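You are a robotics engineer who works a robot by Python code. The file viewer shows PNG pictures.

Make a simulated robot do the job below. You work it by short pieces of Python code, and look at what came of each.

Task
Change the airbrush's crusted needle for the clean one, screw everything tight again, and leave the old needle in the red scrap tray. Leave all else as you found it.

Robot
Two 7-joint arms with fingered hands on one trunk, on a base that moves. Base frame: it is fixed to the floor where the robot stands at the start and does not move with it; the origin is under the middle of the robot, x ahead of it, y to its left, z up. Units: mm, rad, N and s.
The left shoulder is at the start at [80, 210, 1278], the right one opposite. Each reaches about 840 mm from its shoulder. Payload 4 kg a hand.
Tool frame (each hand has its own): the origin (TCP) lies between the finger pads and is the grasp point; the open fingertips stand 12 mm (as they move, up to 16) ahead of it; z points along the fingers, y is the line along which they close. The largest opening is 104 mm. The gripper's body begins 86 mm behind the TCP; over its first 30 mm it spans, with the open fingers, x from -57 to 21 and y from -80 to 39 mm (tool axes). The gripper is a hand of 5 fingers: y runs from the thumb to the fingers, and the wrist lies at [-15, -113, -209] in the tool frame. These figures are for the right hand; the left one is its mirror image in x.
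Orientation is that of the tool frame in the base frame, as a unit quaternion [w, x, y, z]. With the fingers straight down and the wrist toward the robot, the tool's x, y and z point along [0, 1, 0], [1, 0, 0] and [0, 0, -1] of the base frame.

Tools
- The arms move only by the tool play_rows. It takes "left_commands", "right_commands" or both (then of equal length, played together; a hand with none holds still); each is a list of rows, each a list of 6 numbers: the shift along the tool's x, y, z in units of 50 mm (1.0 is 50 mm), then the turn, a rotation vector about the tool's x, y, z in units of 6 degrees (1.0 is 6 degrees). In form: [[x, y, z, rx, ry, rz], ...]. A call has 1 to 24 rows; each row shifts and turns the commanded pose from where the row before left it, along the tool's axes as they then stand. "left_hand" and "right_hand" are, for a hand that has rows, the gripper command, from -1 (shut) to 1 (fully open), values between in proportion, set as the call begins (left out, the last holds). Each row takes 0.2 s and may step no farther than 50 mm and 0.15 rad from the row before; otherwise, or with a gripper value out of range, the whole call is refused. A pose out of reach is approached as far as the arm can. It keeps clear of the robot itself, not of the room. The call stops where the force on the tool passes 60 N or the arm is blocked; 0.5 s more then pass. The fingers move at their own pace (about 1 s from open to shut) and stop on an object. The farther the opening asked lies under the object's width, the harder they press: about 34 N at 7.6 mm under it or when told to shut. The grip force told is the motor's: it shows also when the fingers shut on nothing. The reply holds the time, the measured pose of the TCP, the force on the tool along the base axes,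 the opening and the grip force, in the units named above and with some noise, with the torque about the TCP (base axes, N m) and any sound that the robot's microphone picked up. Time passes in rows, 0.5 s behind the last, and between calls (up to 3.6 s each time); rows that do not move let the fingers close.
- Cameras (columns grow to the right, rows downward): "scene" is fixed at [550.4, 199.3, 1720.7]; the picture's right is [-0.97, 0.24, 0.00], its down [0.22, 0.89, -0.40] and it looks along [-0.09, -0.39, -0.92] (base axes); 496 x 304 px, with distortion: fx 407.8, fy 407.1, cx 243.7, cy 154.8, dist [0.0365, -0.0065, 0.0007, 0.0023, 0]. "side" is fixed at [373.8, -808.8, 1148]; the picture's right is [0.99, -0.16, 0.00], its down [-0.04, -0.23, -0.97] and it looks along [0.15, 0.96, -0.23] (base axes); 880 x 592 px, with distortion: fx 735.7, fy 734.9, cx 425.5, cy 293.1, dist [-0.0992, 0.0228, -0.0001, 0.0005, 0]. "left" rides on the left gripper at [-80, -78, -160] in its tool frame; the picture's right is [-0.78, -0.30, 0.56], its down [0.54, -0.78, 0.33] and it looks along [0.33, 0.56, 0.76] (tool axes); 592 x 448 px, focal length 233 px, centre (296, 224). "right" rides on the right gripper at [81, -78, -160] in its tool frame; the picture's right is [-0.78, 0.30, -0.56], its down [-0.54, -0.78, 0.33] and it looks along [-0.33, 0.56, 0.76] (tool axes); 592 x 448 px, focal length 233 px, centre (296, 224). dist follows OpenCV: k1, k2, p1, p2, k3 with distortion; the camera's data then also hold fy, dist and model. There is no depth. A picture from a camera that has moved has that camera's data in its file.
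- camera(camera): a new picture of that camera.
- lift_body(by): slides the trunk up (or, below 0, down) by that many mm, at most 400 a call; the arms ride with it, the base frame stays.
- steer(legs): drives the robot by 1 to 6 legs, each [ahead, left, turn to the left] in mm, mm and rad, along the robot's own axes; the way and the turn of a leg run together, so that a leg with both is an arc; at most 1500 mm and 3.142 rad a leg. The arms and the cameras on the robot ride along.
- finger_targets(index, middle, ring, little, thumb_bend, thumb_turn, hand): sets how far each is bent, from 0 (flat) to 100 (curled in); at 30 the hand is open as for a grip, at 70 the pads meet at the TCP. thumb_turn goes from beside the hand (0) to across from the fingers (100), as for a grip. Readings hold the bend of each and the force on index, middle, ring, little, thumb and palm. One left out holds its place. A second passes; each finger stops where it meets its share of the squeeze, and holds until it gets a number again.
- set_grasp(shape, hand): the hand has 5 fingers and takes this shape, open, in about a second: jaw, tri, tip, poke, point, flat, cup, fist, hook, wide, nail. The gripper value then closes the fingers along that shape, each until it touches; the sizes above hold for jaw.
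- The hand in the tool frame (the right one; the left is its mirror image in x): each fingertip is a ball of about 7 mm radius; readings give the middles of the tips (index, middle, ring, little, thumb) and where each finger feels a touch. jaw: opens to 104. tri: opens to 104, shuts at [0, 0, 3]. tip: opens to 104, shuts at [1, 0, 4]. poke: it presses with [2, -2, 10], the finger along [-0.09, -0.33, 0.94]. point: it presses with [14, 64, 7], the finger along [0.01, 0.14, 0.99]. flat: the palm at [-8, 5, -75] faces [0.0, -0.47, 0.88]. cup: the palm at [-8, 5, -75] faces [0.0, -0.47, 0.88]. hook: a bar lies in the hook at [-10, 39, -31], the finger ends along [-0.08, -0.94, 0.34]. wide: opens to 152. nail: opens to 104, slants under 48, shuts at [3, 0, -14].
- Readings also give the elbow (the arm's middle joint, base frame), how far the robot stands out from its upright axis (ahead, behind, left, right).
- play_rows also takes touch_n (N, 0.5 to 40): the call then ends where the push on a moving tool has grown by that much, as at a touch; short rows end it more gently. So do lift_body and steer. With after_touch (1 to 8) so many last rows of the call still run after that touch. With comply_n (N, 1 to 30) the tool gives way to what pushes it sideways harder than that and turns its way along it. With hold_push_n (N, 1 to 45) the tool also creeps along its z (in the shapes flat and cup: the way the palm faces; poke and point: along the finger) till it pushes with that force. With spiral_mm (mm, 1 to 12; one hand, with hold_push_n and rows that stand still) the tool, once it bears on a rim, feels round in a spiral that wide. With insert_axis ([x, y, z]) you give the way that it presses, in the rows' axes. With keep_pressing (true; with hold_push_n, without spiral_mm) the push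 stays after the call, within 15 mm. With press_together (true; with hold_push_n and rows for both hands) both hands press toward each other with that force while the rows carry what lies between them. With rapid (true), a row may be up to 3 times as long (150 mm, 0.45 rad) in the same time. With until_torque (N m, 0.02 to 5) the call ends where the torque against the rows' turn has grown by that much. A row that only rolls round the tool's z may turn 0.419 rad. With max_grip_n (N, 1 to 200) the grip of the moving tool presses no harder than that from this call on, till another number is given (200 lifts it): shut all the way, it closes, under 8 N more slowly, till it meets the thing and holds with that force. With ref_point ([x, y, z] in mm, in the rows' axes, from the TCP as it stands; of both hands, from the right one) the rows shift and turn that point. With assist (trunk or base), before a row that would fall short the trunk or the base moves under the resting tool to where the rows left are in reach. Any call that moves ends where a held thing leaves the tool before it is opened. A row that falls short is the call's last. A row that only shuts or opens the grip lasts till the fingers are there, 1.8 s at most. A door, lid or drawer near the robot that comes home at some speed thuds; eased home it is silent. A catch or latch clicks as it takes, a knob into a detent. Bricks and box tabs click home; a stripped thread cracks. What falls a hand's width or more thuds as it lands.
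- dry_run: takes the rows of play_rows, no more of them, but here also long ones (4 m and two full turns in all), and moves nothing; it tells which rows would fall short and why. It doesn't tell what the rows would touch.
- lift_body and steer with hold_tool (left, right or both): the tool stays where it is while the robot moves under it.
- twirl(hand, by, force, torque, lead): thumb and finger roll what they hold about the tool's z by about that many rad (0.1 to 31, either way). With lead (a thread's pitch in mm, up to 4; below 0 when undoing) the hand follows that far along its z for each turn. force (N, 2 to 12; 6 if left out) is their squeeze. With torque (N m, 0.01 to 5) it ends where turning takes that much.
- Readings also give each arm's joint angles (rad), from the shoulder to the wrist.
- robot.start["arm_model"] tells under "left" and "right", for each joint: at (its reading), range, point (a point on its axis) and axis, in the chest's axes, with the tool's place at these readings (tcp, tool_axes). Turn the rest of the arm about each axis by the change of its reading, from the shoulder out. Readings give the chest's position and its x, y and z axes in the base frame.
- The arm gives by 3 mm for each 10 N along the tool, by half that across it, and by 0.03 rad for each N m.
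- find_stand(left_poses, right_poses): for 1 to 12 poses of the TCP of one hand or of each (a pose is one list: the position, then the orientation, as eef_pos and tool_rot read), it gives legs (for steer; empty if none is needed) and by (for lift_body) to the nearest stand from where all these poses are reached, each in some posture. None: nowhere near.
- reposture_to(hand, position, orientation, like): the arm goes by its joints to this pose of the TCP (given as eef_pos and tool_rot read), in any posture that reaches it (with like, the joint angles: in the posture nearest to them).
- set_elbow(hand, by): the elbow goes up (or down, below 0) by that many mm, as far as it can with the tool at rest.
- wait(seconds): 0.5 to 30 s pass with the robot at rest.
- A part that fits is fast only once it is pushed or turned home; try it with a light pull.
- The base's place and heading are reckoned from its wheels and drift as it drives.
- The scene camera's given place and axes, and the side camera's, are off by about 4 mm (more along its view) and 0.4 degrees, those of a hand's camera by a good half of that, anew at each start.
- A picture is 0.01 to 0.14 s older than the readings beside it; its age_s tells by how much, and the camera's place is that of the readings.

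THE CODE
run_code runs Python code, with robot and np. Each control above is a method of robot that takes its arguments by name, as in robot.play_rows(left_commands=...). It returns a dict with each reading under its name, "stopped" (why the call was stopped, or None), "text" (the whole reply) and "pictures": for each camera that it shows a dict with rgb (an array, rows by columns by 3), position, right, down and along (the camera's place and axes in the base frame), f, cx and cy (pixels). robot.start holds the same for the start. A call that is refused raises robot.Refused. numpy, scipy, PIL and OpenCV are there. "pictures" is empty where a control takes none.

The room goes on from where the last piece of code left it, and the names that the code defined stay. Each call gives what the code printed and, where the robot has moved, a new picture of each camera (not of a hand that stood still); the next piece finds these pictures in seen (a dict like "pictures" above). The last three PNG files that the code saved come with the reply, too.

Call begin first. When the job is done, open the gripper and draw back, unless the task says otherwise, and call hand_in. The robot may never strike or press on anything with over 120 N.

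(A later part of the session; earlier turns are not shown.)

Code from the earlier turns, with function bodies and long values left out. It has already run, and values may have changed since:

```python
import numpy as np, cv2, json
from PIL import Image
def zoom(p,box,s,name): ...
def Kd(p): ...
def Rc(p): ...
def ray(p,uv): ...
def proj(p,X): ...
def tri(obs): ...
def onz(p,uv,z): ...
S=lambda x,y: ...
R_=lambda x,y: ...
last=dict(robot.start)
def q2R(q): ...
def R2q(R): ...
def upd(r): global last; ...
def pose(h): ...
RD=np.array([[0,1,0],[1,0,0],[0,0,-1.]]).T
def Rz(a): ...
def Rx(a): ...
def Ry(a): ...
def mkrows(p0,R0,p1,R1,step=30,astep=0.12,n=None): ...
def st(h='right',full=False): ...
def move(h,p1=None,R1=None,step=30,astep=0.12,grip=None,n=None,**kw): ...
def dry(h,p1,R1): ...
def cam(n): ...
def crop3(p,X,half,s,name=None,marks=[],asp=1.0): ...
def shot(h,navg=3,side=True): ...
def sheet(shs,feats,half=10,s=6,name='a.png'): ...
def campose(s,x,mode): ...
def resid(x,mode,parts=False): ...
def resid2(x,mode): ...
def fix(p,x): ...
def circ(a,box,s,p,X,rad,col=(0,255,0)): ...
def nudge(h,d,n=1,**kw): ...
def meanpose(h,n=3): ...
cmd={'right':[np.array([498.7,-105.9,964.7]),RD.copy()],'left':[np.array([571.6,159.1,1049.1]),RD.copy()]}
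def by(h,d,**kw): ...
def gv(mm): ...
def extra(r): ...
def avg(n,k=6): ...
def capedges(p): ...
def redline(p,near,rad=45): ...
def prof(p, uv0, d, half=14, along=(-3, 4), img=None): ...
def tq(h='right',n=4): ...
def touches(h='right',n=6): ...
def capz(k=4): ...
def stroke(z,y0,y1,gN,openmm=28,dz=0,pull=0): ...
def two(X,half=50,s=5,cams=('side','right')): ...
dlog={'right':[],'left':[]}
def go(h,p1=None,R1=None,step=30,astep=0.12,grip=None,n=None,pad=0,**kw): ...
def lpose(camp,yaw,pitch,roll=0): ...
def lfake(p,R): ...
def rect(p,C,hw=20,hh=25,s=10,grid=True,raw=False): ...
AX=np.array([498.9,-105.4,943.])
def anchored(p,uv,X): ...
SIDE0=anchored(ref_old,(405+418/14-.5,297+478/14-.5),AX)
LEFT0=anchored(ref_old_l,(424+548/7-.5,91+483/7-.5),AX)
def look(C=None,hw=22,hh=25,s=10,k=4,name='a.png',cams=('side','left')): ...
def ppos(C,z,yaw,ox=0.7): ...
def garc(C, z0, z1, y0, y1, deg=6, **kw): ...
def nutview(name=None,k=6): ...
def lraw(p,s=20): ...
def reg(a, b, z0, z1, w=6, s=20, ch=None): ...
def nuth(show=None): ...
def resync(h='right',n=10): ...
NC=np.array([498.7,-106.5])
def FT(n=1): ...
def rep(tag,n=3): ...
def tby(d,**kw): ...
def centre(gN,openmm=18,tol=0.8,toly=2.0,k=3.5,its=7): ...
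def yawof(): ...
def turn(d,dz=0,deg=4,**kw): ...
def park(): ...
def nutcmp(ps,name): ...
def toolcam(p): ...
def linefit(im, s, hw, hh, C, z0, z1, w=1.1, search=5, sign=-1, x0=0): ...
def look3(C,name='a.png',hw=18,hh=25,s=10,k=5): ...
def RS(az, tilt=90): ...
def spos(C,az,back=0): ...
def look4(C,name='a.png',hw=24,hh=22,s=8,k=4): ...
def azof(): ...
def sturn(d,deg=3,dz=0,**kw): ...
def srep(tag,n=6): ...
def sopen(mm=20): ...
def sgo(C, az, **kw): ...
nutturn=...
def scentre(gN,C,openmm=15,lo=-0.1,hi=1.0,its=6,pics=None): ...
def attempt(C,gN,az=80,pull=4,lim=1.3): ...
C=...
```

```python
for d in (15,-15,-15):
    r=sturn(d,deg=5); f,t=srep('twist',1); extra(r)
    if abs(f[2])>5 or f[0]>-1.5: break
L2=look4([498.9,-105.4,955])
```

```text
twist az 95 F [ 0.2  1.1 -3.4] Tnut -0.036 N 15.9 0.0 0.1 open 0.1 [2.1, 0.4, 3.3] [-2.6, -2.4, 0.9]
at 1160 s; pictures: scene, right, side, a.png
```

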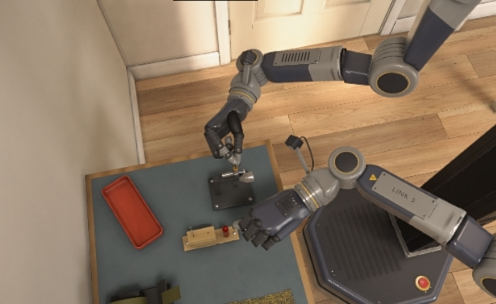

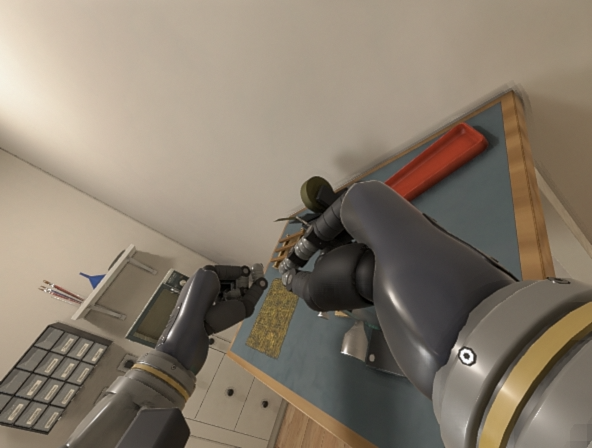

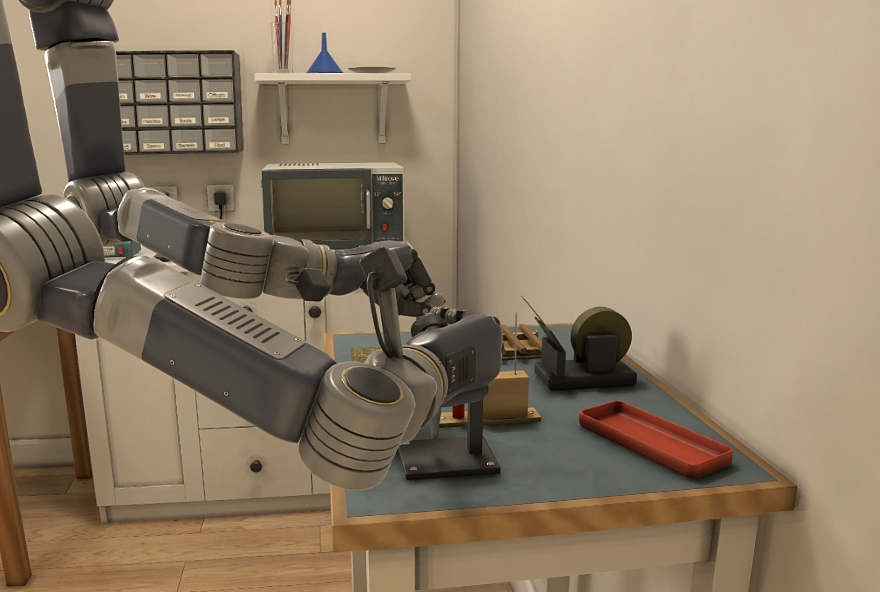

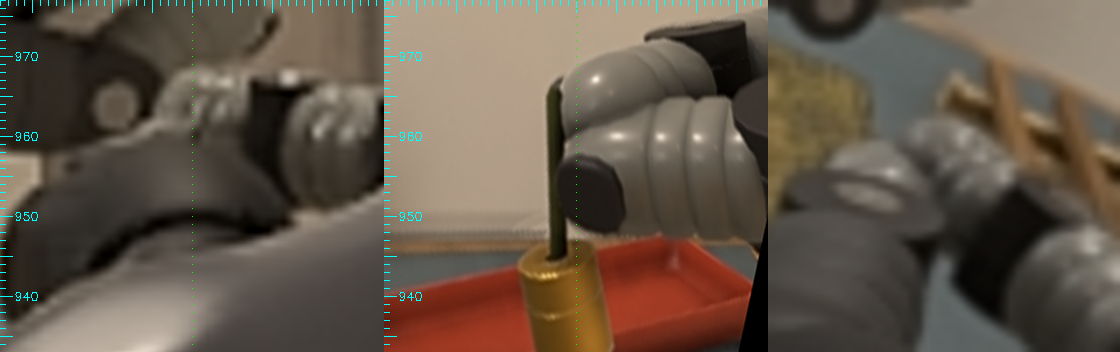

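```python
r=tby([0,0,-8]); r=tby([0,0,-12],grip=gv(20),pad=3); st(); extra(r)
go('right',*spos([499,-106,950],70,45),step=6)
nuth('a.png'); L=look([498.9,-105.4,935],hw=22,hh=35,name='b.png')
```

```text
right t 1162.6 p [ 500.2 -132.3  959.1] zax [-0.08   0.997 -0.002] yax [ 0.997  0.08  -0.   ] F [-0.5, 1.3, -0.1] T [-0.01, -0.02, 0.02] open 19.4 grip 0.1 stop None
right_mean force: [0.05, -0.39, -0.19]
body [1.05 0.8 ] nut bottom [-0.05  0.7 ] nut upper [-0.35  0.8 ] tail [-0.55 -0.1 ]
at 1164 s; pictures: scene, right, side, a.png, b.png
```

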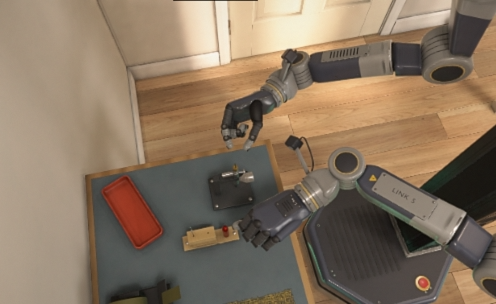

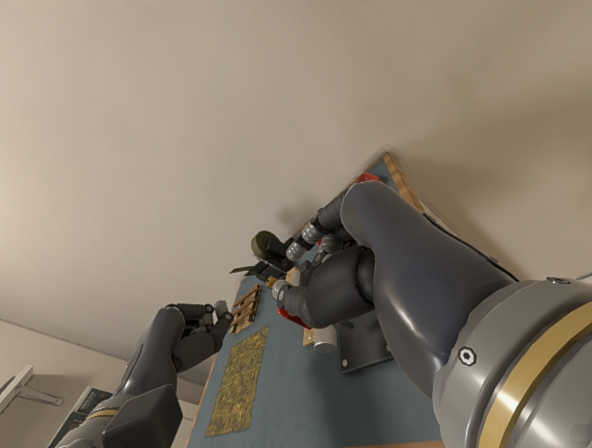

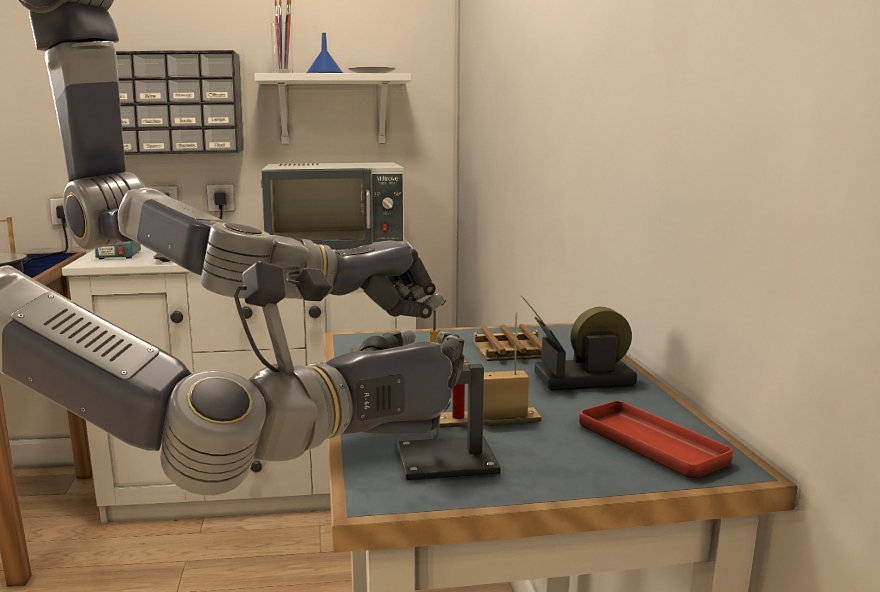

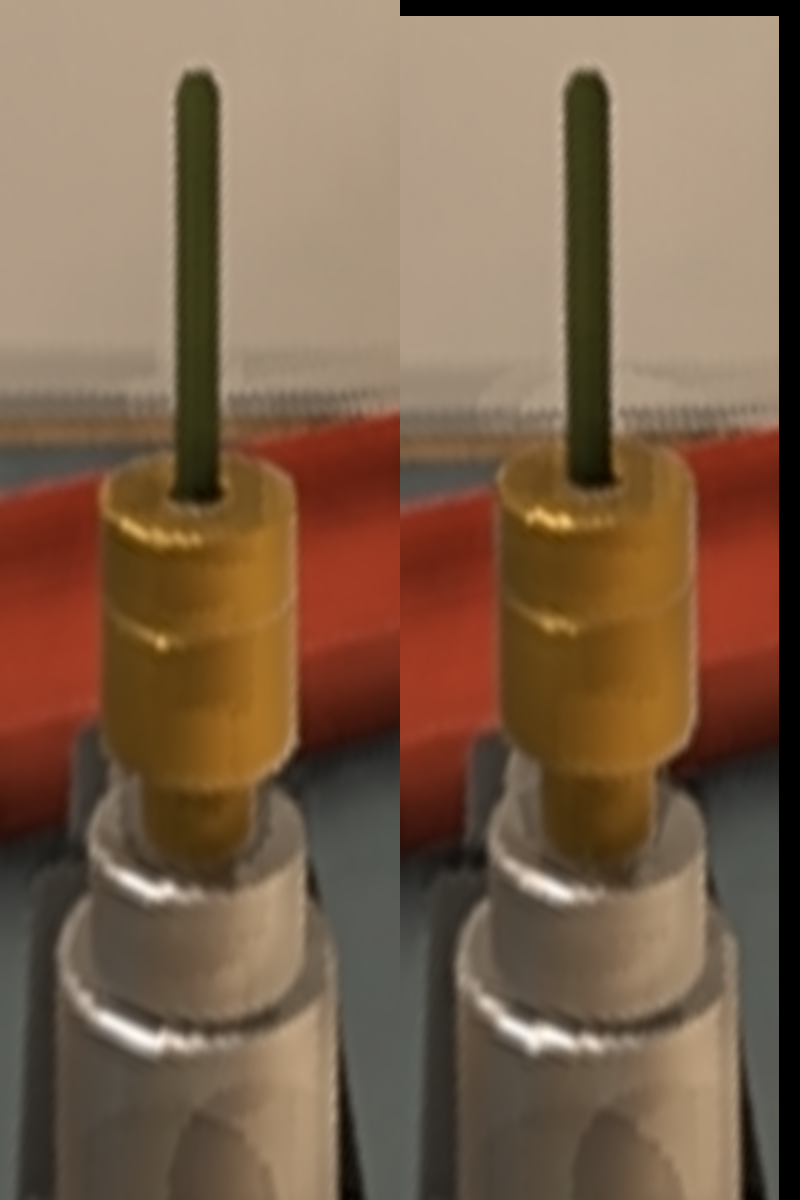

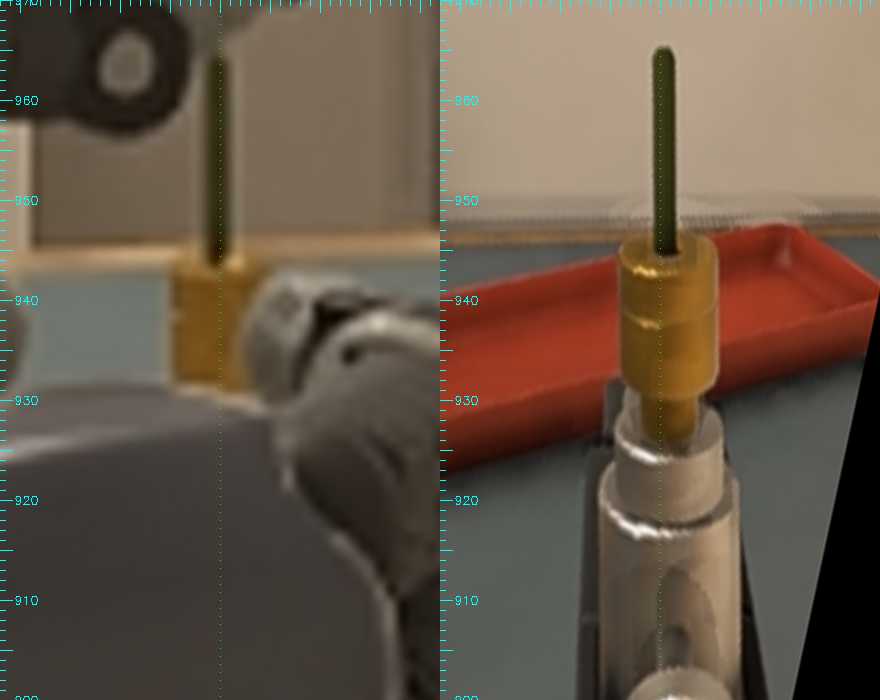

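```python
resync(n=8)
NUT=np.array([498.7,-106.5,937.3])
def nutstroke(a0,a1,gN,n=6,fix=True):
    global NUT
    sopen(); sgo(NUT,a0)
    go('right',grip=-1,n=10,max_grip_n=gN); f,t=srep('grip',2)
    if fix: NUT=NUT+cmd['right'][1]@np.array([0,np.clip(f[1]*0.12,-.3,.3),np.clip(-f[2]*1.5/gN,-.4,.4)])
    r=sturn(a1-a0,deg=4); return srep('end',n)
go('right',*spos(NUT,70,25),step=5); r=go('right',*spos(NUT,70,0),step=3,touch_n=2.5)
for k in range(4):
    f,t=nutstroke(54,100,10); nutturn+=46
    if t<-0.035: break
sopen(24); go('right',*spos(NUT,100,25),step=5); st(full=True); print(nutturn,NUT)
nuth('a.png');
```

```text
resync [-0.69 -0.14 -0.07]
grip az 54 F [0.1 0.6 0.8] Tnut 0.017 N 10.2 9.2 8.6 open 7.1 [1.6, 8.6, 4.2] [0.3, -11.5, 2.4]
end az 100 F [0.6 0.7 1.3] Tnut -0.001 N 10.1 9.3 8.3 open 5.8 [1.6, 8.6, 4.2] [-0.5, -11.0, 3.2]
grip az 54 F [-0.1  0.8  0.7] Tnut 0.003 N 9.7 10.0 9.1 open 4.0 [0.6, 8.4, 4.0] [0.1, -11.3, 3.3]
end az 100 F [0.  1.6 0.7] Tnut 0.004 N 10.1 11.1 9.7 open 3.5 [0.6, 8.4, 4.0] [-0.2, -10.5, 2.8]
grip az 54 F [-0.4 -0.5  0.2] Tnut -0.012 N 10.3 8.8 9.5 open 5.5 [1.1, 7.7, 3.4] [0.0, -11.1, 3.3]
end az 100 F [-0.   0.5  0.6] Tnut 0.002 N 10.4 9.2 8.6 open 5.0 [0.5, 8.0, 4.1] [0.0, -10.1, 3.0]
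grip az 54 F [ 0.2 -0.1  0.1] Tnut -0.015 N 10.4 9.7 9.7 open 2.4 [1.2, 7.6, 4.4] [0.3, -11.6, 3.2]
end az 100 F [0.  1.1 1. ] Tnut -0.006 N 10.0 10.0 8.9 open 3.9 [1.7, 8.5, 4.5] [0.5, -11.1, 3.0]
right t 1225.2 p [ 504.5 -136.1  937.5] zax [-0.168  0.986  0.001] yax [ 0.986  0.168 -0.001] F [0.4, 0.1, -0.4] T [0.03, 0.03, -0.04] open 25.4 grip 0.2 stop None
  tips [[0.6, 18.7, 4.4], [-8.2, -3.7, -46.5], [-25.2, -7.4, -55.3], [-37.5, -9.0, -62.0], [-0.4, -19.9, 2.9]] ff [0.1, 0.0, 0.0, 0.0, 0.0, 0.0] bend [60.0, 93.0, 95.0, 96.0, 61.0, 100.0] j [0.115, 0.476, 0.695, 0.623, 1.175, -1.649, -0.545]
528 [ 498.6185519  -106.77220812  937.3       ]
body [0.9  0.85] nut bottom [-0.1  1. ] nut upper [-0.25  1.05] tail [-0.55 -0.2 ]
at 1225 s; pictures: scene, right, side, a.png
```

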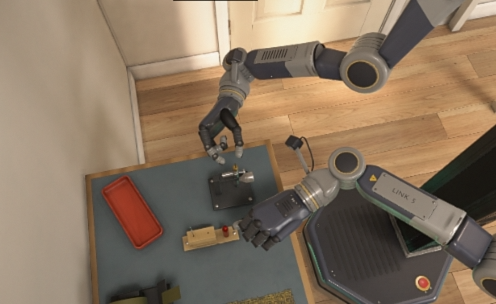

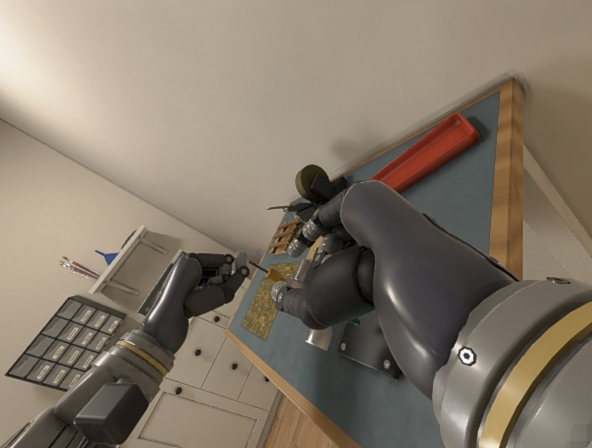

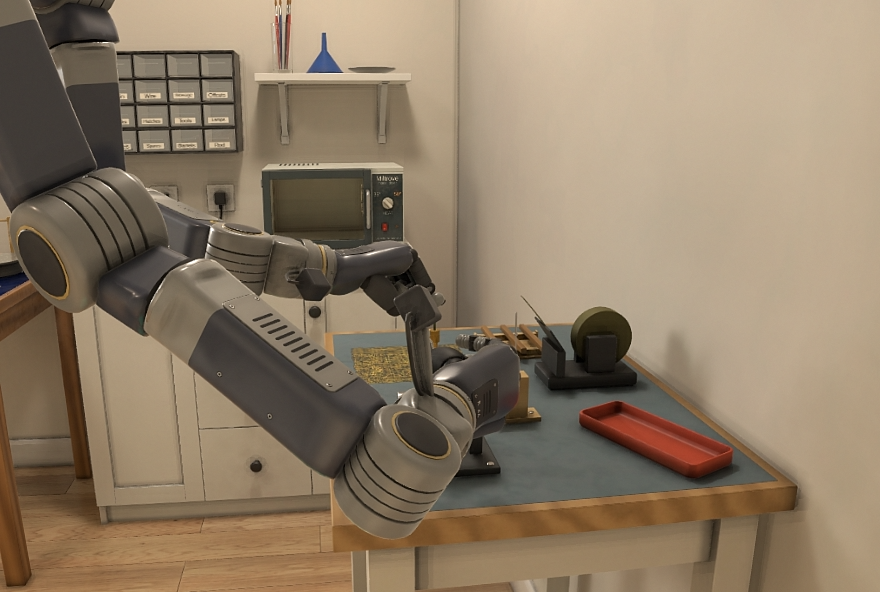

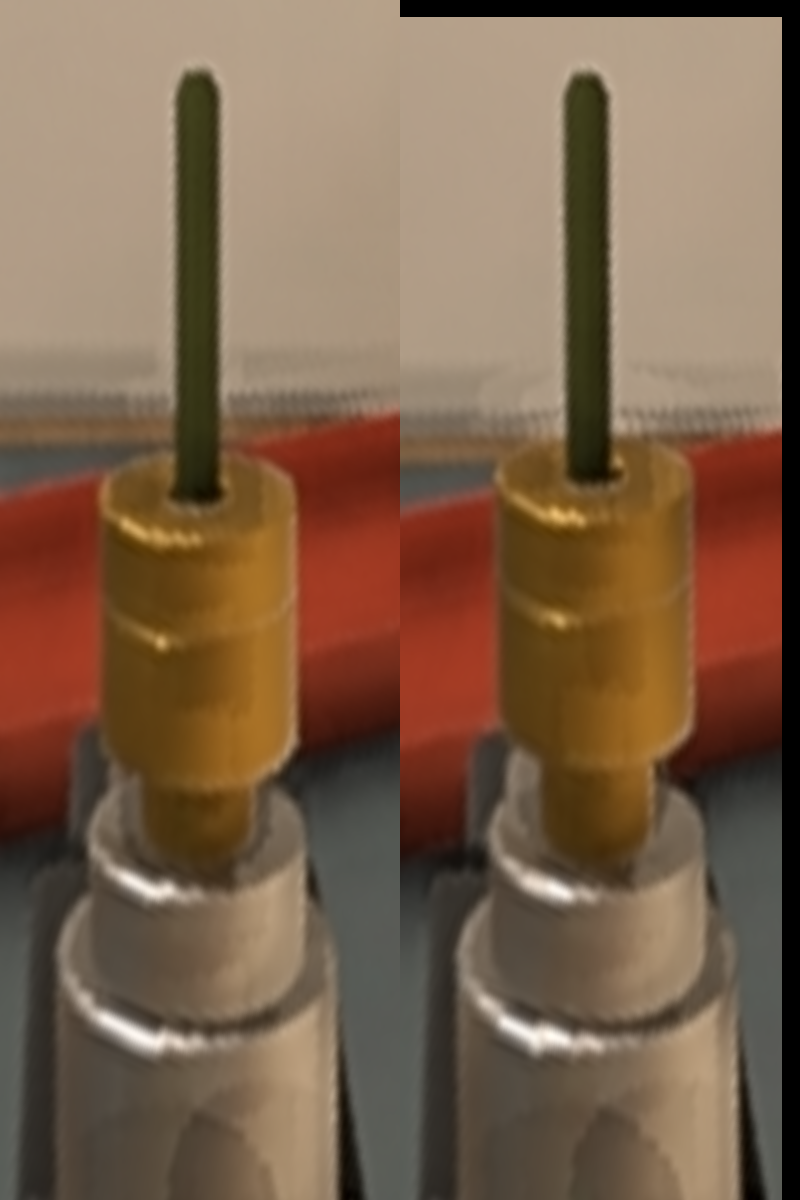

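```python
C=np.array([498.6,-106.6,954.5])
go('right',*spos(C,100,25),step=6); sturn(-20,deg=5); go('right',*spos(C,80,15),step=5,grip=gv(15))
for it in range(7):
    f,ok=attempt(C,6,pull=4,lim=0.8)
    if ok: break
    C=C+RS(80)@np.array([0,np.clip(f[1]*0.25,-.5,.5),np.clip(-f[2]*0.3,-.6,.6)])
f,t=srep('end',2)
L2=look4([498.9,-105.4,955])
```

```text
C [ 498.6 -106.6  954.5] F [0.2 0.4 0.1] 6.2 5.7 5.5 [[1.9, 1.2, 3.5], None, None, None, [-0.1, -1.9, 3.2]]
   pulled [-2.9 -0.7  0.3] [[1.2, 1.7, 3.8], None, None, None, [-1.2, -1.6, 4.1]] 5.4
end az 80 F [-2.9 -0.2 -0.1] Tnut -0.031 N 5.7 5.2 5.4 open 0.0 [2.9, 5.2, 3.8] [-1.7, -8.7, 3.1]
at 1235 s; pictures: scene, right, side, a.png
```

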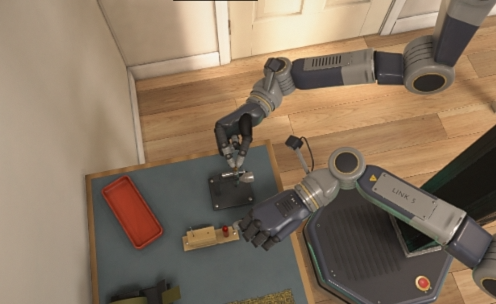

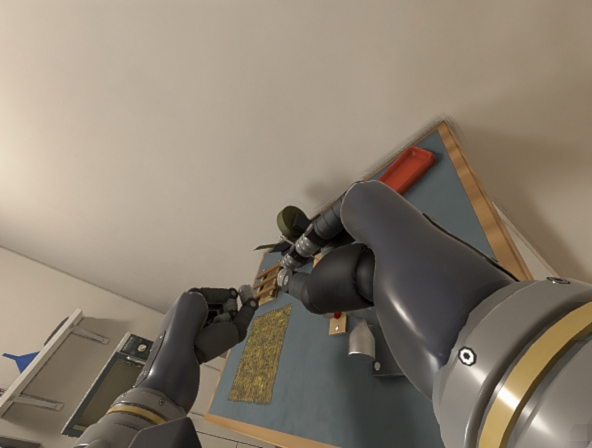

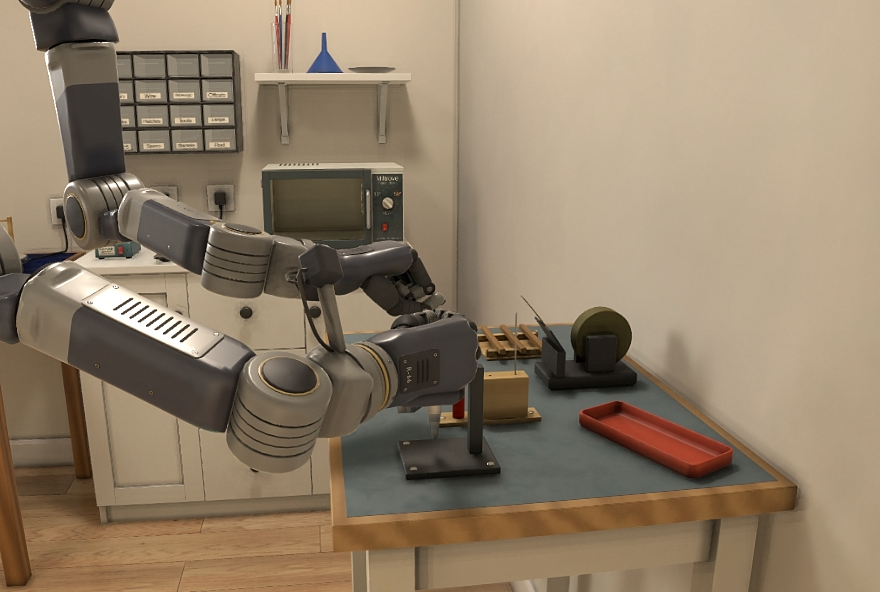

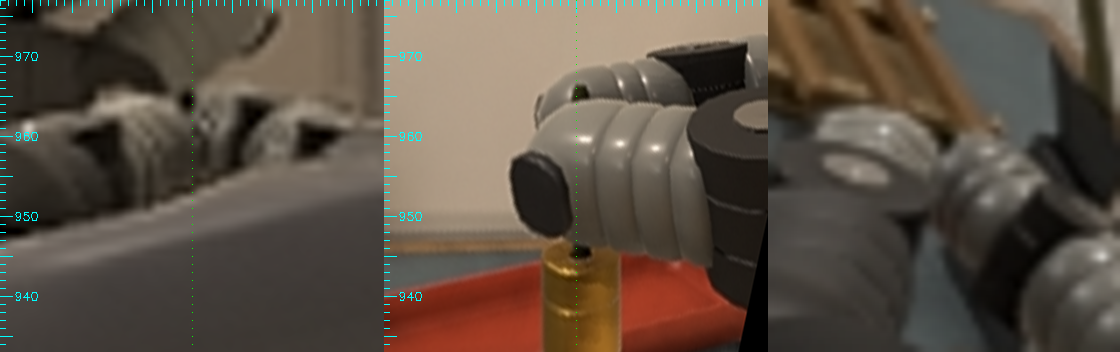

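```python
sopen(18); go('right',*spos(C,80,40),step=6)
LN=lpose([535,-15,965],25,40)
print(LN[0],dry('left',*LN).split('\n')[0], proj(lfake(*LN),[[614,-7,933],[614,-7,857]]))
p=avg('left',10); q=dict(LEFT0); q['f32']=p['f32']
s=avg('side',10); q2=dict(SIDE0); q2['f32']=s['f32']
Image.fromarray(np.hstack([rect(q2,[613.5,-7.3,895],15,48,10),rect(q,[613.5,-7.3,895],15,48,10)])).save('a.png')
```

```text
[648.55390507 126.22128906 892.57032266] every row is in reach [[469.4575656  159.93778745]
 [564.06472069 331.84936073]]
at 1238 s; pictures: scene, right, side, a.png
```

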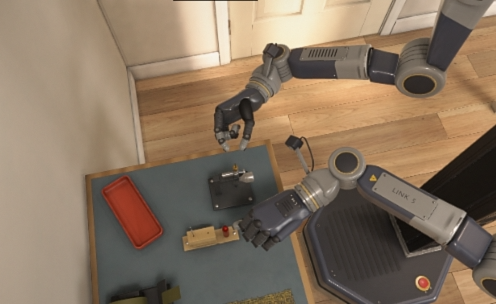

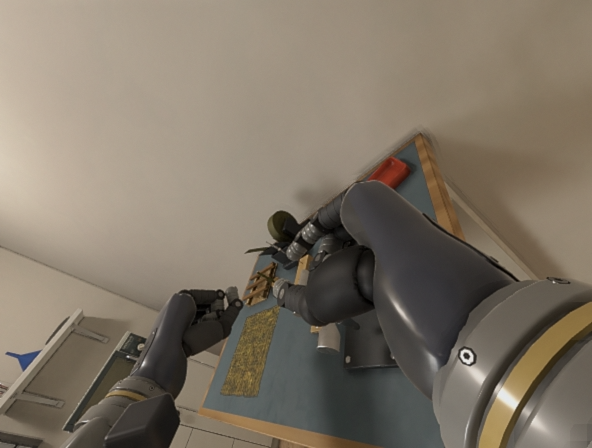

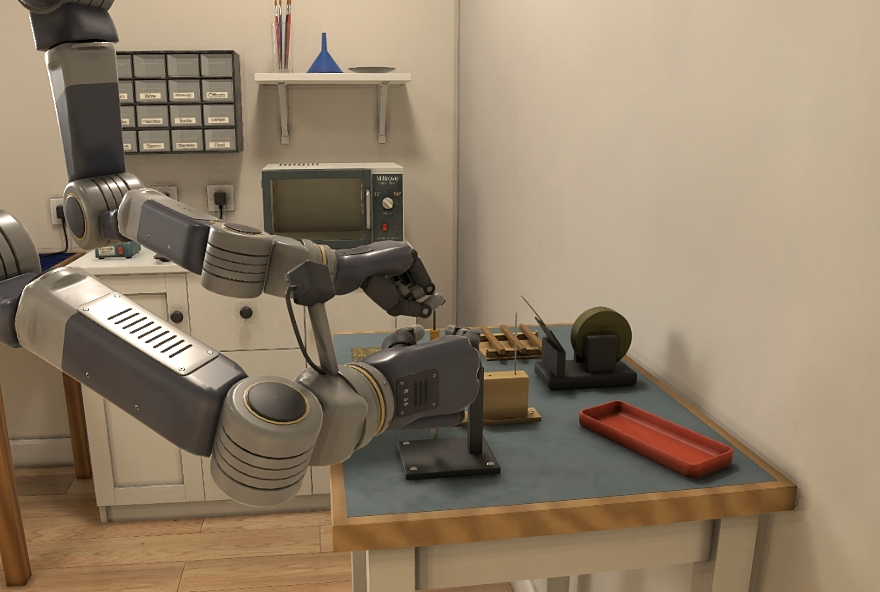

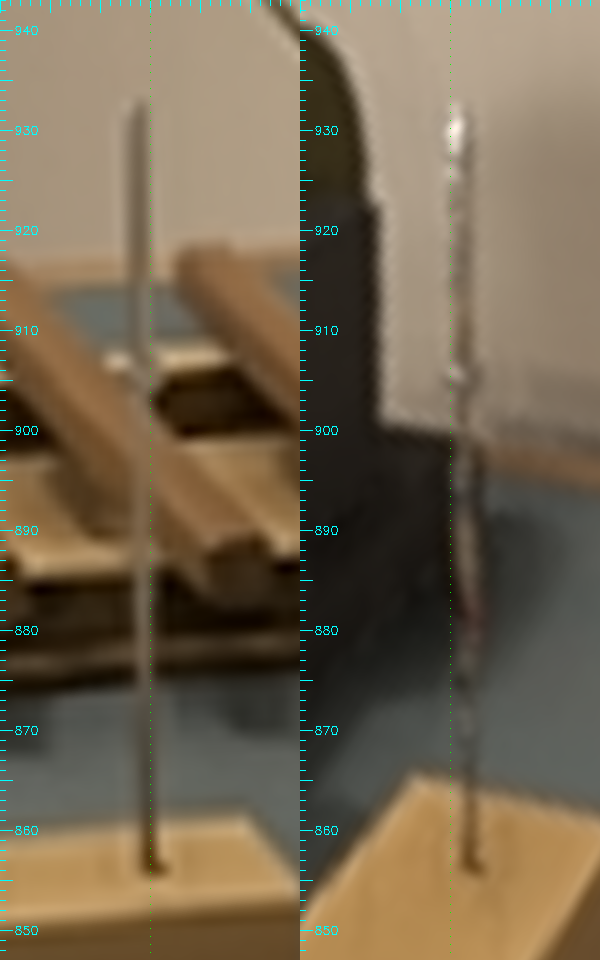

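```python
NUT[2]=937.6
go('right',*spos(NUT,80,25),step=5); r=go('right',*spos(NUT,80,0),step=3,touch_n=2.5)
for k in range(14):
    f,t=nutstroke(54,100,8,n=2); nutturn+=46; NUT[2]+=0.09
    r=by('right',[0,0,2.2],n=1,pad=4); fz=r['right_mean force'][2]; print('   lift',nutturn,r['right_mean force'])
    by('right',[0,0,-2.2],n=1)
    if fz>-0.6 or t<-0.045: break
sopen(24); go('right',*spos(NUT,100,25),step=5); st(full=True); print(nutturn,NUT)
L=look([498.9,-105.4,940],hw=22,hh=30,name='b.png')
```

```text
grip az 54 F [-0.2 -1.   0.1] Tnut 0.017 N 8.2 7.2 8.1 open 5.5 [0.4, 8.7, 4.2] [0.3, -10.5, 3.4]
end az 100 F [0.3 0.4 0.3] Tnut -0.029 N 8.2 7.9 7.3 open 4.8 [0.4, 8.7, 4.2] [0.3, -10.5, 3.4]
   lift 574 [-0.36, 0.76, -1.72]
grip az 54 F [-0.3  0.7  0.9] Tnut 0.008 N 8.3 8.8 8.2 open 2.1 [1.4, 7.8, 4.0] [-0.5, -11.0, 3.1]
end az 100 F [-0.   2.8 -0.1] Tnut -0.005 N 7.6 10.3 7.1 open 2.2 [1.0, 9.6, 4.3] [-0.4, -9.8, 3.0]
   lift 620 [2.83, 0.4, -2.55]
grip az 54 F [ 0.2 -0.4  1. ] Tnut 0.019 N 7.9 7.1 7.3 open 6.8 [1.5, 9.4, 4.2] [-0.3, -10.4, 2.0]
end az 100 F [0.1 0.6 0.7] Tnut -0.013 N 8.2 7.1 6.4 open 6.6 [1.5, 9.4, 4.2] [1.2, -10.2, 3.1]
   lift 666 [1.21, 0.73, -2.52]
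grip az 54 F [ 0.1 -0.1  0.9] Tnut -0.000 N 8.2 7.0 7.1 open 6.4 [1.3, 8.9, 4.3] [-0.1, -11.2, 1.8]
end az 100 F [ 0.2  3.  -3.5] Tnut -0.035 N 8.3 8.9 5.4 open 5.4 [1.3, 8.9, 4.3] [-0.3, -8.5, 1.4]
   lift 712 [3.92, -2.32, -2.18]
grip az 54 F [ 0.1  0.8 -1.7] Tnut -0.002 N 8.4 6.0 5.3 open 9.1 [1.2, 8.0, 2.8] [0.0, -11.3, 2.6]
end az 100 F [-0.1  3.4 -3.8] Tnut -0.023 N 8.3 8.2 4.7 open 8.8 [1.2, 7.1, 3.3] [0.7, -9.0, 1.6]
   lift 758 [4.43, -2.14, -1.54]
grip az 54 F [ 0.3 -2.1 -2.8] Tnut 0.008 N 7.5 7.1 8.9 open 3.3 [1.3, 8.8, 3.6] [-0.5, -9.8, 3.0]
end az 100 F [-0.1  1.2 -3.8] Tnut -0.001 N 7.6 8.9 7.5 open 1.6 [1.3, 8.8, 3.6] [0.2, -7.4, 3.6]
   lift 804 [0.83, -3.91, -1.7]
grip az 54 F [ 0.4  0.3 -2.9] Tnut -0.039 N 7.8 8.6 8.1 open 1.7 [0.6, 7.7, 3.7] [-0.3, -10.1, 2.8]
end az 100 F [ 0.   2.5 -4. ] Tnut -0.001 N 8.1 9.8 7.0 open 2.5 [0.7, 8.0, 3.4] [-0.4, -9.2, 2.9]
   lift 850 [3.44, -3.86, -2.34]
grip az 54 F [-0.1 -1.6 -2.6] Tnut 0.020 N 7.8 6.2 7.7 open 6.0 [0.5, 8.5, 4.0] [0.1, -9.7, 3.0]
end az 100 F [ 0.1  0.6 -3.7] Tnut -0.028 N 8.1 7.6 6.8 open 6.1 [0.5, 8.5, 4.0] [0.6, -9.2, 3.1]
   lift 896 [1.98, -3.52, -1.74]
grip az 54 F [-0.1 -0.  -2.7] Tnut 0.005 N 7.8 6.9 6.8 open 6.0 [1.9, 9.3, 5.2] [0.3, -9.5, 3.4]
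end az 100 F [-0.2  1.5 -3.9] Tnut 0.020 N 8.3 7.7 6.3 open 4.1 [1.5, 8.8, 3.9] [1.1, -9.9, 2.7]
   lift 942 [2.81, -3.69, -1.95]
grip az 54 F [ 0.1  0.1 -1.7] Tnut -0.005 N 8.3 7.8 7.7 open 4.0 [1.6, 9.4, 4.1] [-0.7, -11.4, 2.7]
end az 100 F [ 0.1  2.5 -3.9] Tnut -0.016 N 7.7 9.0 7.0 open 3.5 [0.6, 8.3, 3.5] [1.7, -9.8, 2.9]
   lift 988 [3.42, -3.92, -2.73]
grip az 54 F [ 0.1 -0.4 -2.8] Tnut -0.006 N 7.6 6.7 7.5 open 4.6 [0.8, 7.8, 3.7] [0.6, -11.4, 2.5]
end az 100 F [-0.1  2.5 -4. ] Tnut 0.004 N 7.8 8.9 6.1 open 3.8 [2.3, 7.4, 3.9] [-0.4, -9.9, 3.2]
   lift 1034 [3.25, -3.42, -1.56]
grip az 54 F [0.1 0.7 1. ] Tnut 0.002 N 8.0 7.6 6.5 open 4.8 [1.0, 8.3, 3.4] [-0.3, -11.8, 2.9]
end az 100 F [-0.   1.6  1.2] Tnut 0.021 N 7.7 8.0 5.9 open 4.1 [1.0, 8.3, 3.4] [0.3, -11.0, 3.0]
   lift 1080 [2.4, 0.73, -2.25]
grip az 54 F [0.  0.1 0.9] Tnut 0.000 N 8.0 7.3 6.8 open 7.1 [1.0, 8.3, 4.3] [0.7, -10.9, 1.6]
end az 100 F [-0.1  0.9  0.4] Tnut -0.022 N 8.1 7.2 6.5 open 6.6 [0.7, 8.4, 4.4] [1.2, -10.9, 1.7]
   lift 1126 [0.03, 0.9, -2.26]
grip az 54 F [-0.   1.4  0.9] Tnut -0.010 N 8.0 8.8 7.4 open 4.7 [1.0, 7.6, 3.7] [-0.4, -10.7, 2.8]
end az 100 F [0.3 2.4 0.5] Tnut -0.017 N 7.7 9.8 7.2 open 3.3 [1.6, 8.5, 4.2] [1.1, -9.7, 2.7]
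   lift 1172 [1.51, 1.16, -0.3]
right t 1441.2 p [ 504.4 -136.3  939.2] zax [-0.157  0.988  0.001] yax [ 0.988  0.157 -0.001] F [-0.2, -0.5, -0.4] T [0.0, 0.02, 0.0] open 24.5 grip 0.0 stop None
  tips [[0.6, 19.4, 3.8], [-7.1, -4.5, -47.9], [-25.5, -7.2, -54.8], [-36.2, -7.6, -61.2], [0.0, -19.9, 2.9]] ff [0.1, 0.0, 0.0, 0.0, 0.1, 0.0] bend [60.0, 93.0, 95.0, 96.0, 61.0, 100.0] j [0.099, 0.466, 0.719, 0.642, 1.173, -1.649, -0.539]
1172 [ 499.39690434 -105.38367456  938.86      ]
at 1441 s; pictures: scene, right, side, b.png
```

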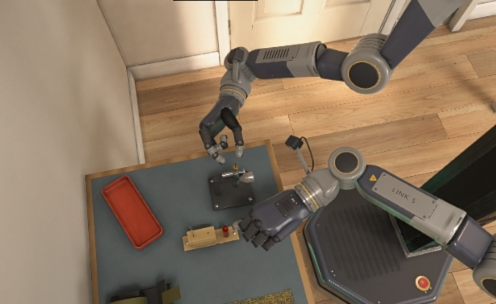

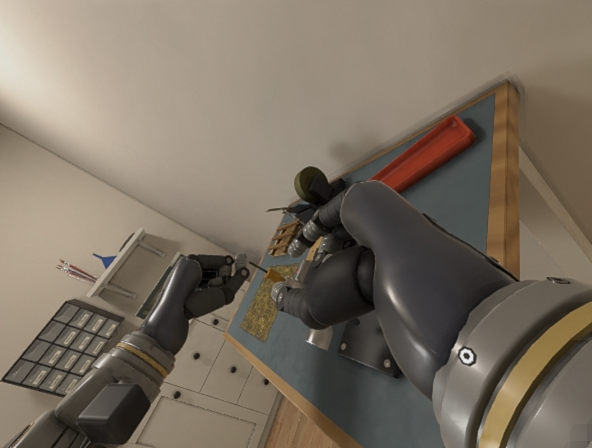

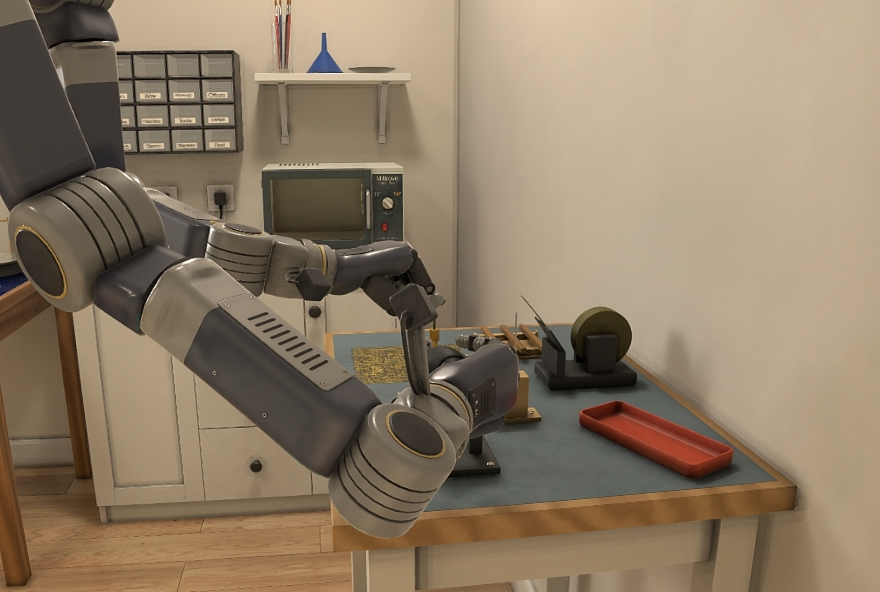

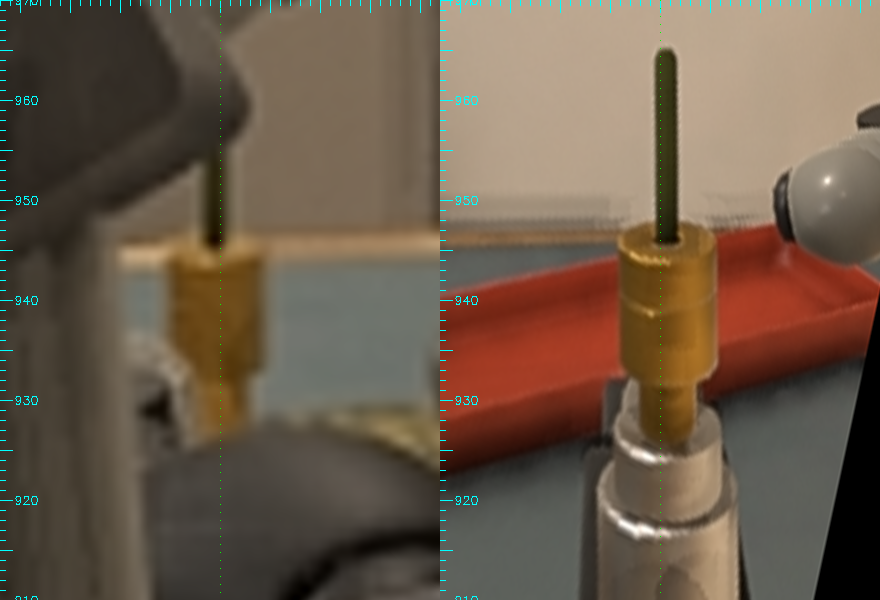

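```python
go('right',*spos(NUT+[0,0,25],85,50),step=8); go('right',[499,-180,1020],RS(75),step=15)
r=go('right',[499,-180,1030],RD,astep=0.09); st(full=True); print(last['right_elbow'])
dlog['right'][:]=dlog['right'][-2:]
go('right',*ppos(NC,1010,0),step=15,grip=gv(19)); go('right',*ppos(NC,980,0),step=10); resync(n=4)
r=go('right',*ppos(NC,945.3,0),step=5,touch_n=2.5); st()
L=look3([498.9,-105.4,945])
im,e=rect(L['right'],[0,0,0],12,25,10,raw=True); print(linefit(im,10,12,25,[0,0,0],9,17))
```

```text
right t 1448.3 p [ 498.3 -183.4 1031.1] zax [ 0.001 -0.004 -1.   ] yax [ 1.    -0.014  0.001] F [-0.1, 0.3, -0.1] T [0.02, 0.0, -0.02] open 24.5 grip 0.0 stop None
  tips [[0.6, 19.4, 3.8], [-7.1, -4.5, -47.9], [-25.5, -7.2, -54.8], [-36.2, -7.6, -61.2], [0.0, -19.9, 2.9]] ff [0.0, 0.0, 0.1, 0.0, 0.1, 0.0] bend [60.0, 93.0, 95.0, 96.0, 61.0, 100.0] j [-0.456, 0.347, 0.48, 1.901, -0.136, -1.555, -0.084]
[153.8, -163.5, 1048.7]
resync [-1.65 -3.55  0.8 ]
right t 1453.0 p [ 498.9 -108.5  944.7] zax [ 0.001  0.001 -1.   ] yax [ 1.    -0.014  0.001] F [-0.1, 0.8, -0.7] T [-0.02, 0.01, 0.0] open 19.7 grip 0.1 stop None
(np.float64(0.65), np.float64(0.03), np.float64(0.03), 9)
at 1453 s; pictures: scene, right, side, a.png
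```

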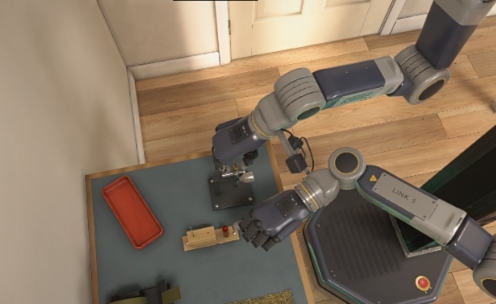

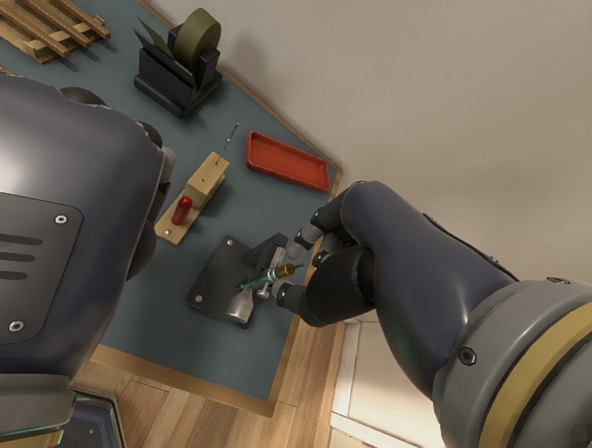

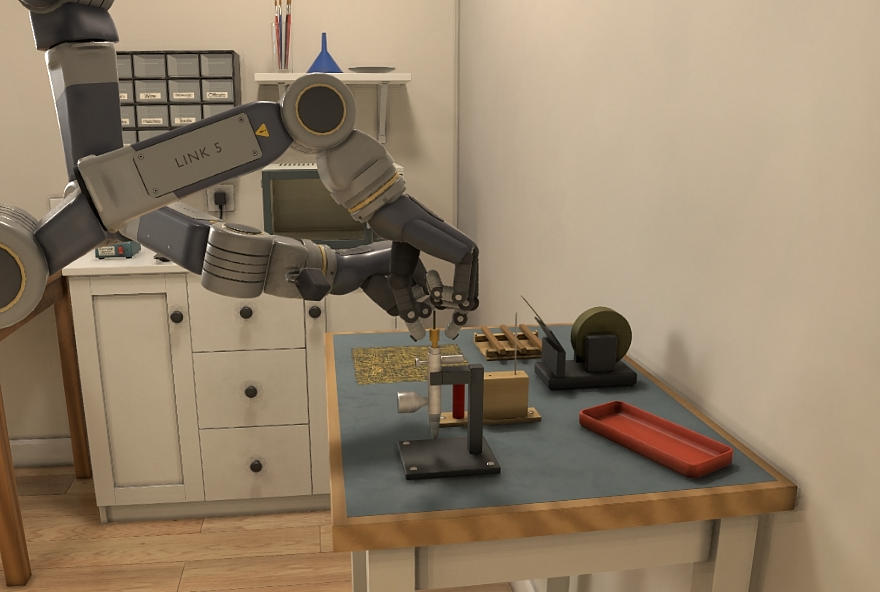

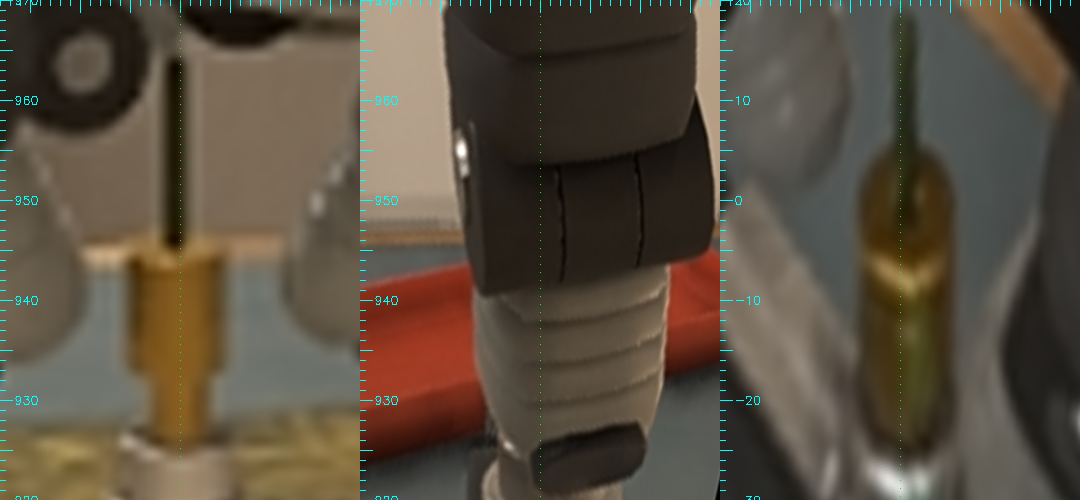

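```python
cmd['right'][1]=Rz(-0.7)@cmd['right'][1]
go('right',cmd['right'][0]+[-0.7,0.5,-0.3],RD,n=1)
r=go('right',grip=-1,n=14,max_grip_n=4); rep('grip',2); print(r.get('right_touch'))
L0=look3([498.9,-105.4,945],None)
r=by('right',[0,0,5],step=1,touch_n=1.5); rep('lift',2)
L1=look3([498.9,-105.4,945],None)
Image.fromarray(np.vstack([L0['im'],L1['im']])).save('a.png')
```

```text
grip F [-0.3  0.5 -0.2] Tz 0.000 N 3.7 4.3 4.0 open 4.9
[[0.8, 5.0, 4.0], None, None, None, [-0.2, -4.4, 2.8]]
lift F [-0.1 -0.   0.2] Tz -0.030 N 4.2 4.1 3.9 open 2.9
at 1460 s; pictures: scene, right, side, a.png
```

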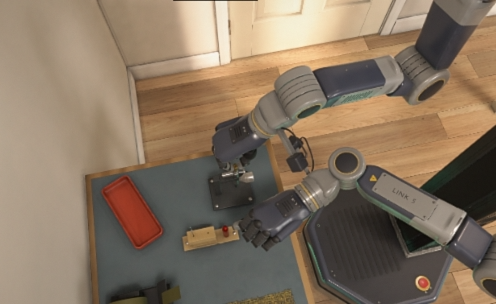

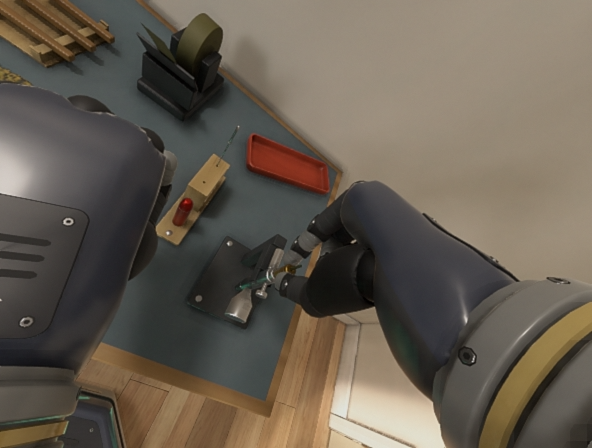

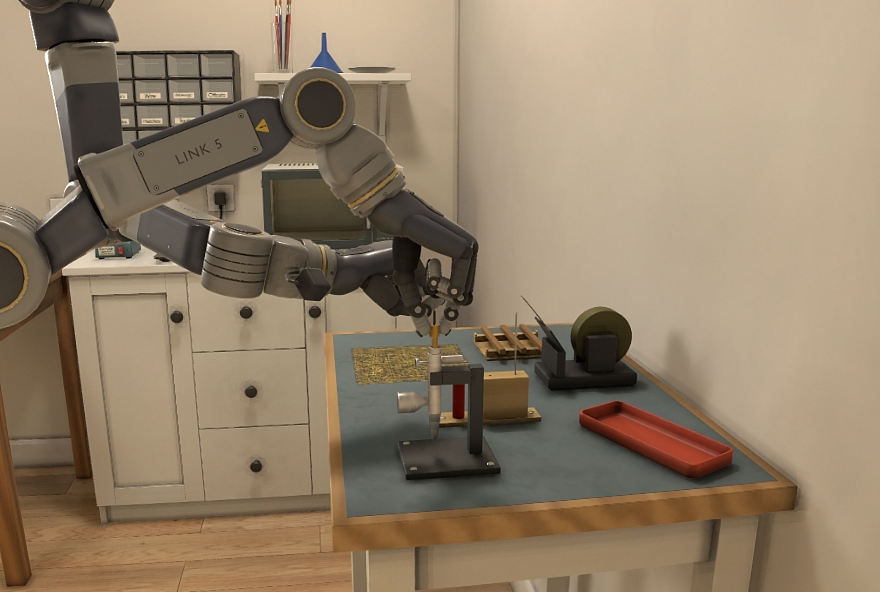

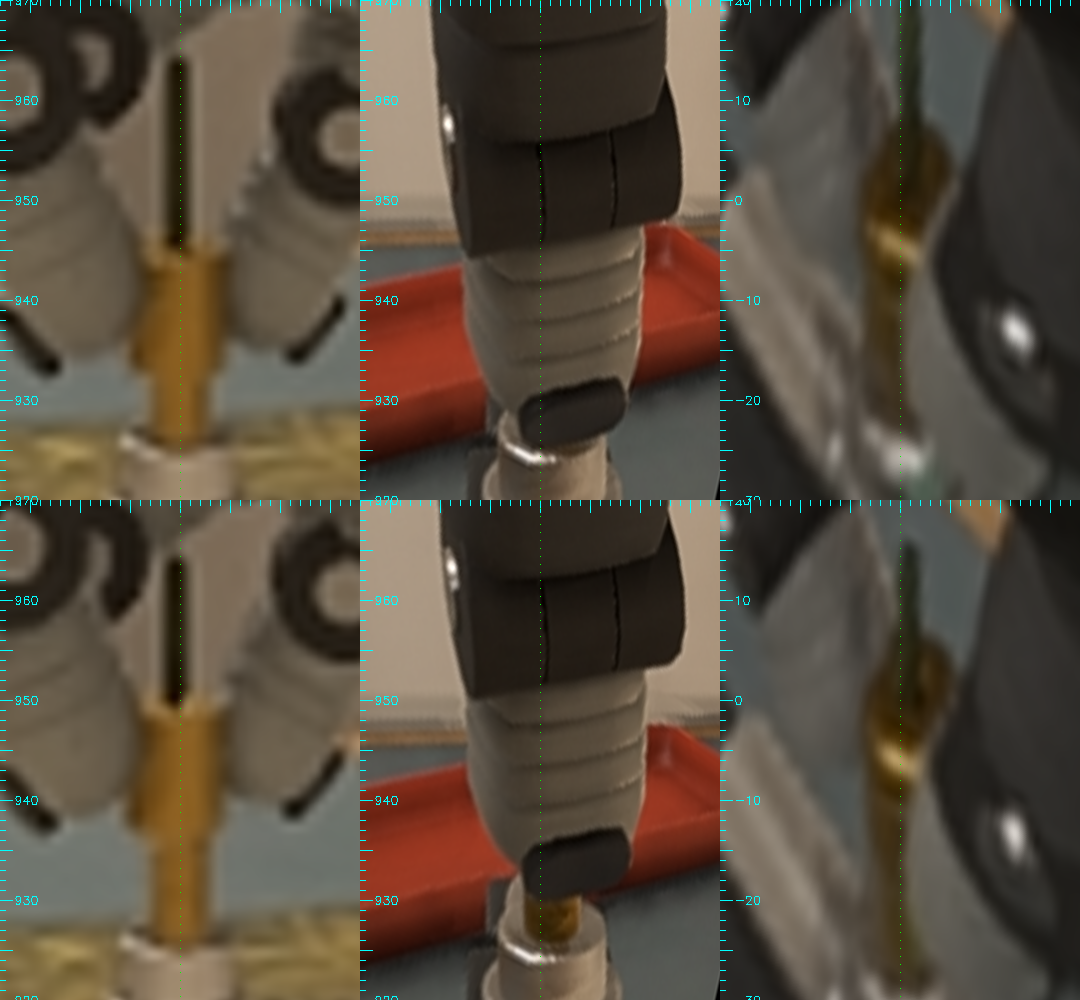

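```python
r=by('right',[0,0,32],step=2,touch_n=1.5); rep('lift',1)
L1=look3([498.9,-105.4,958],'a.png',hh=35)
r=by('right',[0,0,30],step=6)
ref_bare=avg('left',12); ref_bare_s=avg('side',12)
q=dict(LEFT0); q['f32']=ref_bare['f32']; q2=dict(SIDE0); q2['f32']=ref_bare_s['f32']
Image.fromarray(np.hstack([rect(q2,AX,10,26,20),rect(q,AX,10,26,20)])).save('b.png')
```

```text
lift F [-0.3  0.3  0.1] Tz 0.020 N 3.8 4.1 4.1 open 5.4
at 1466 s; pictures: scene, right, side, a.png, b.png
```

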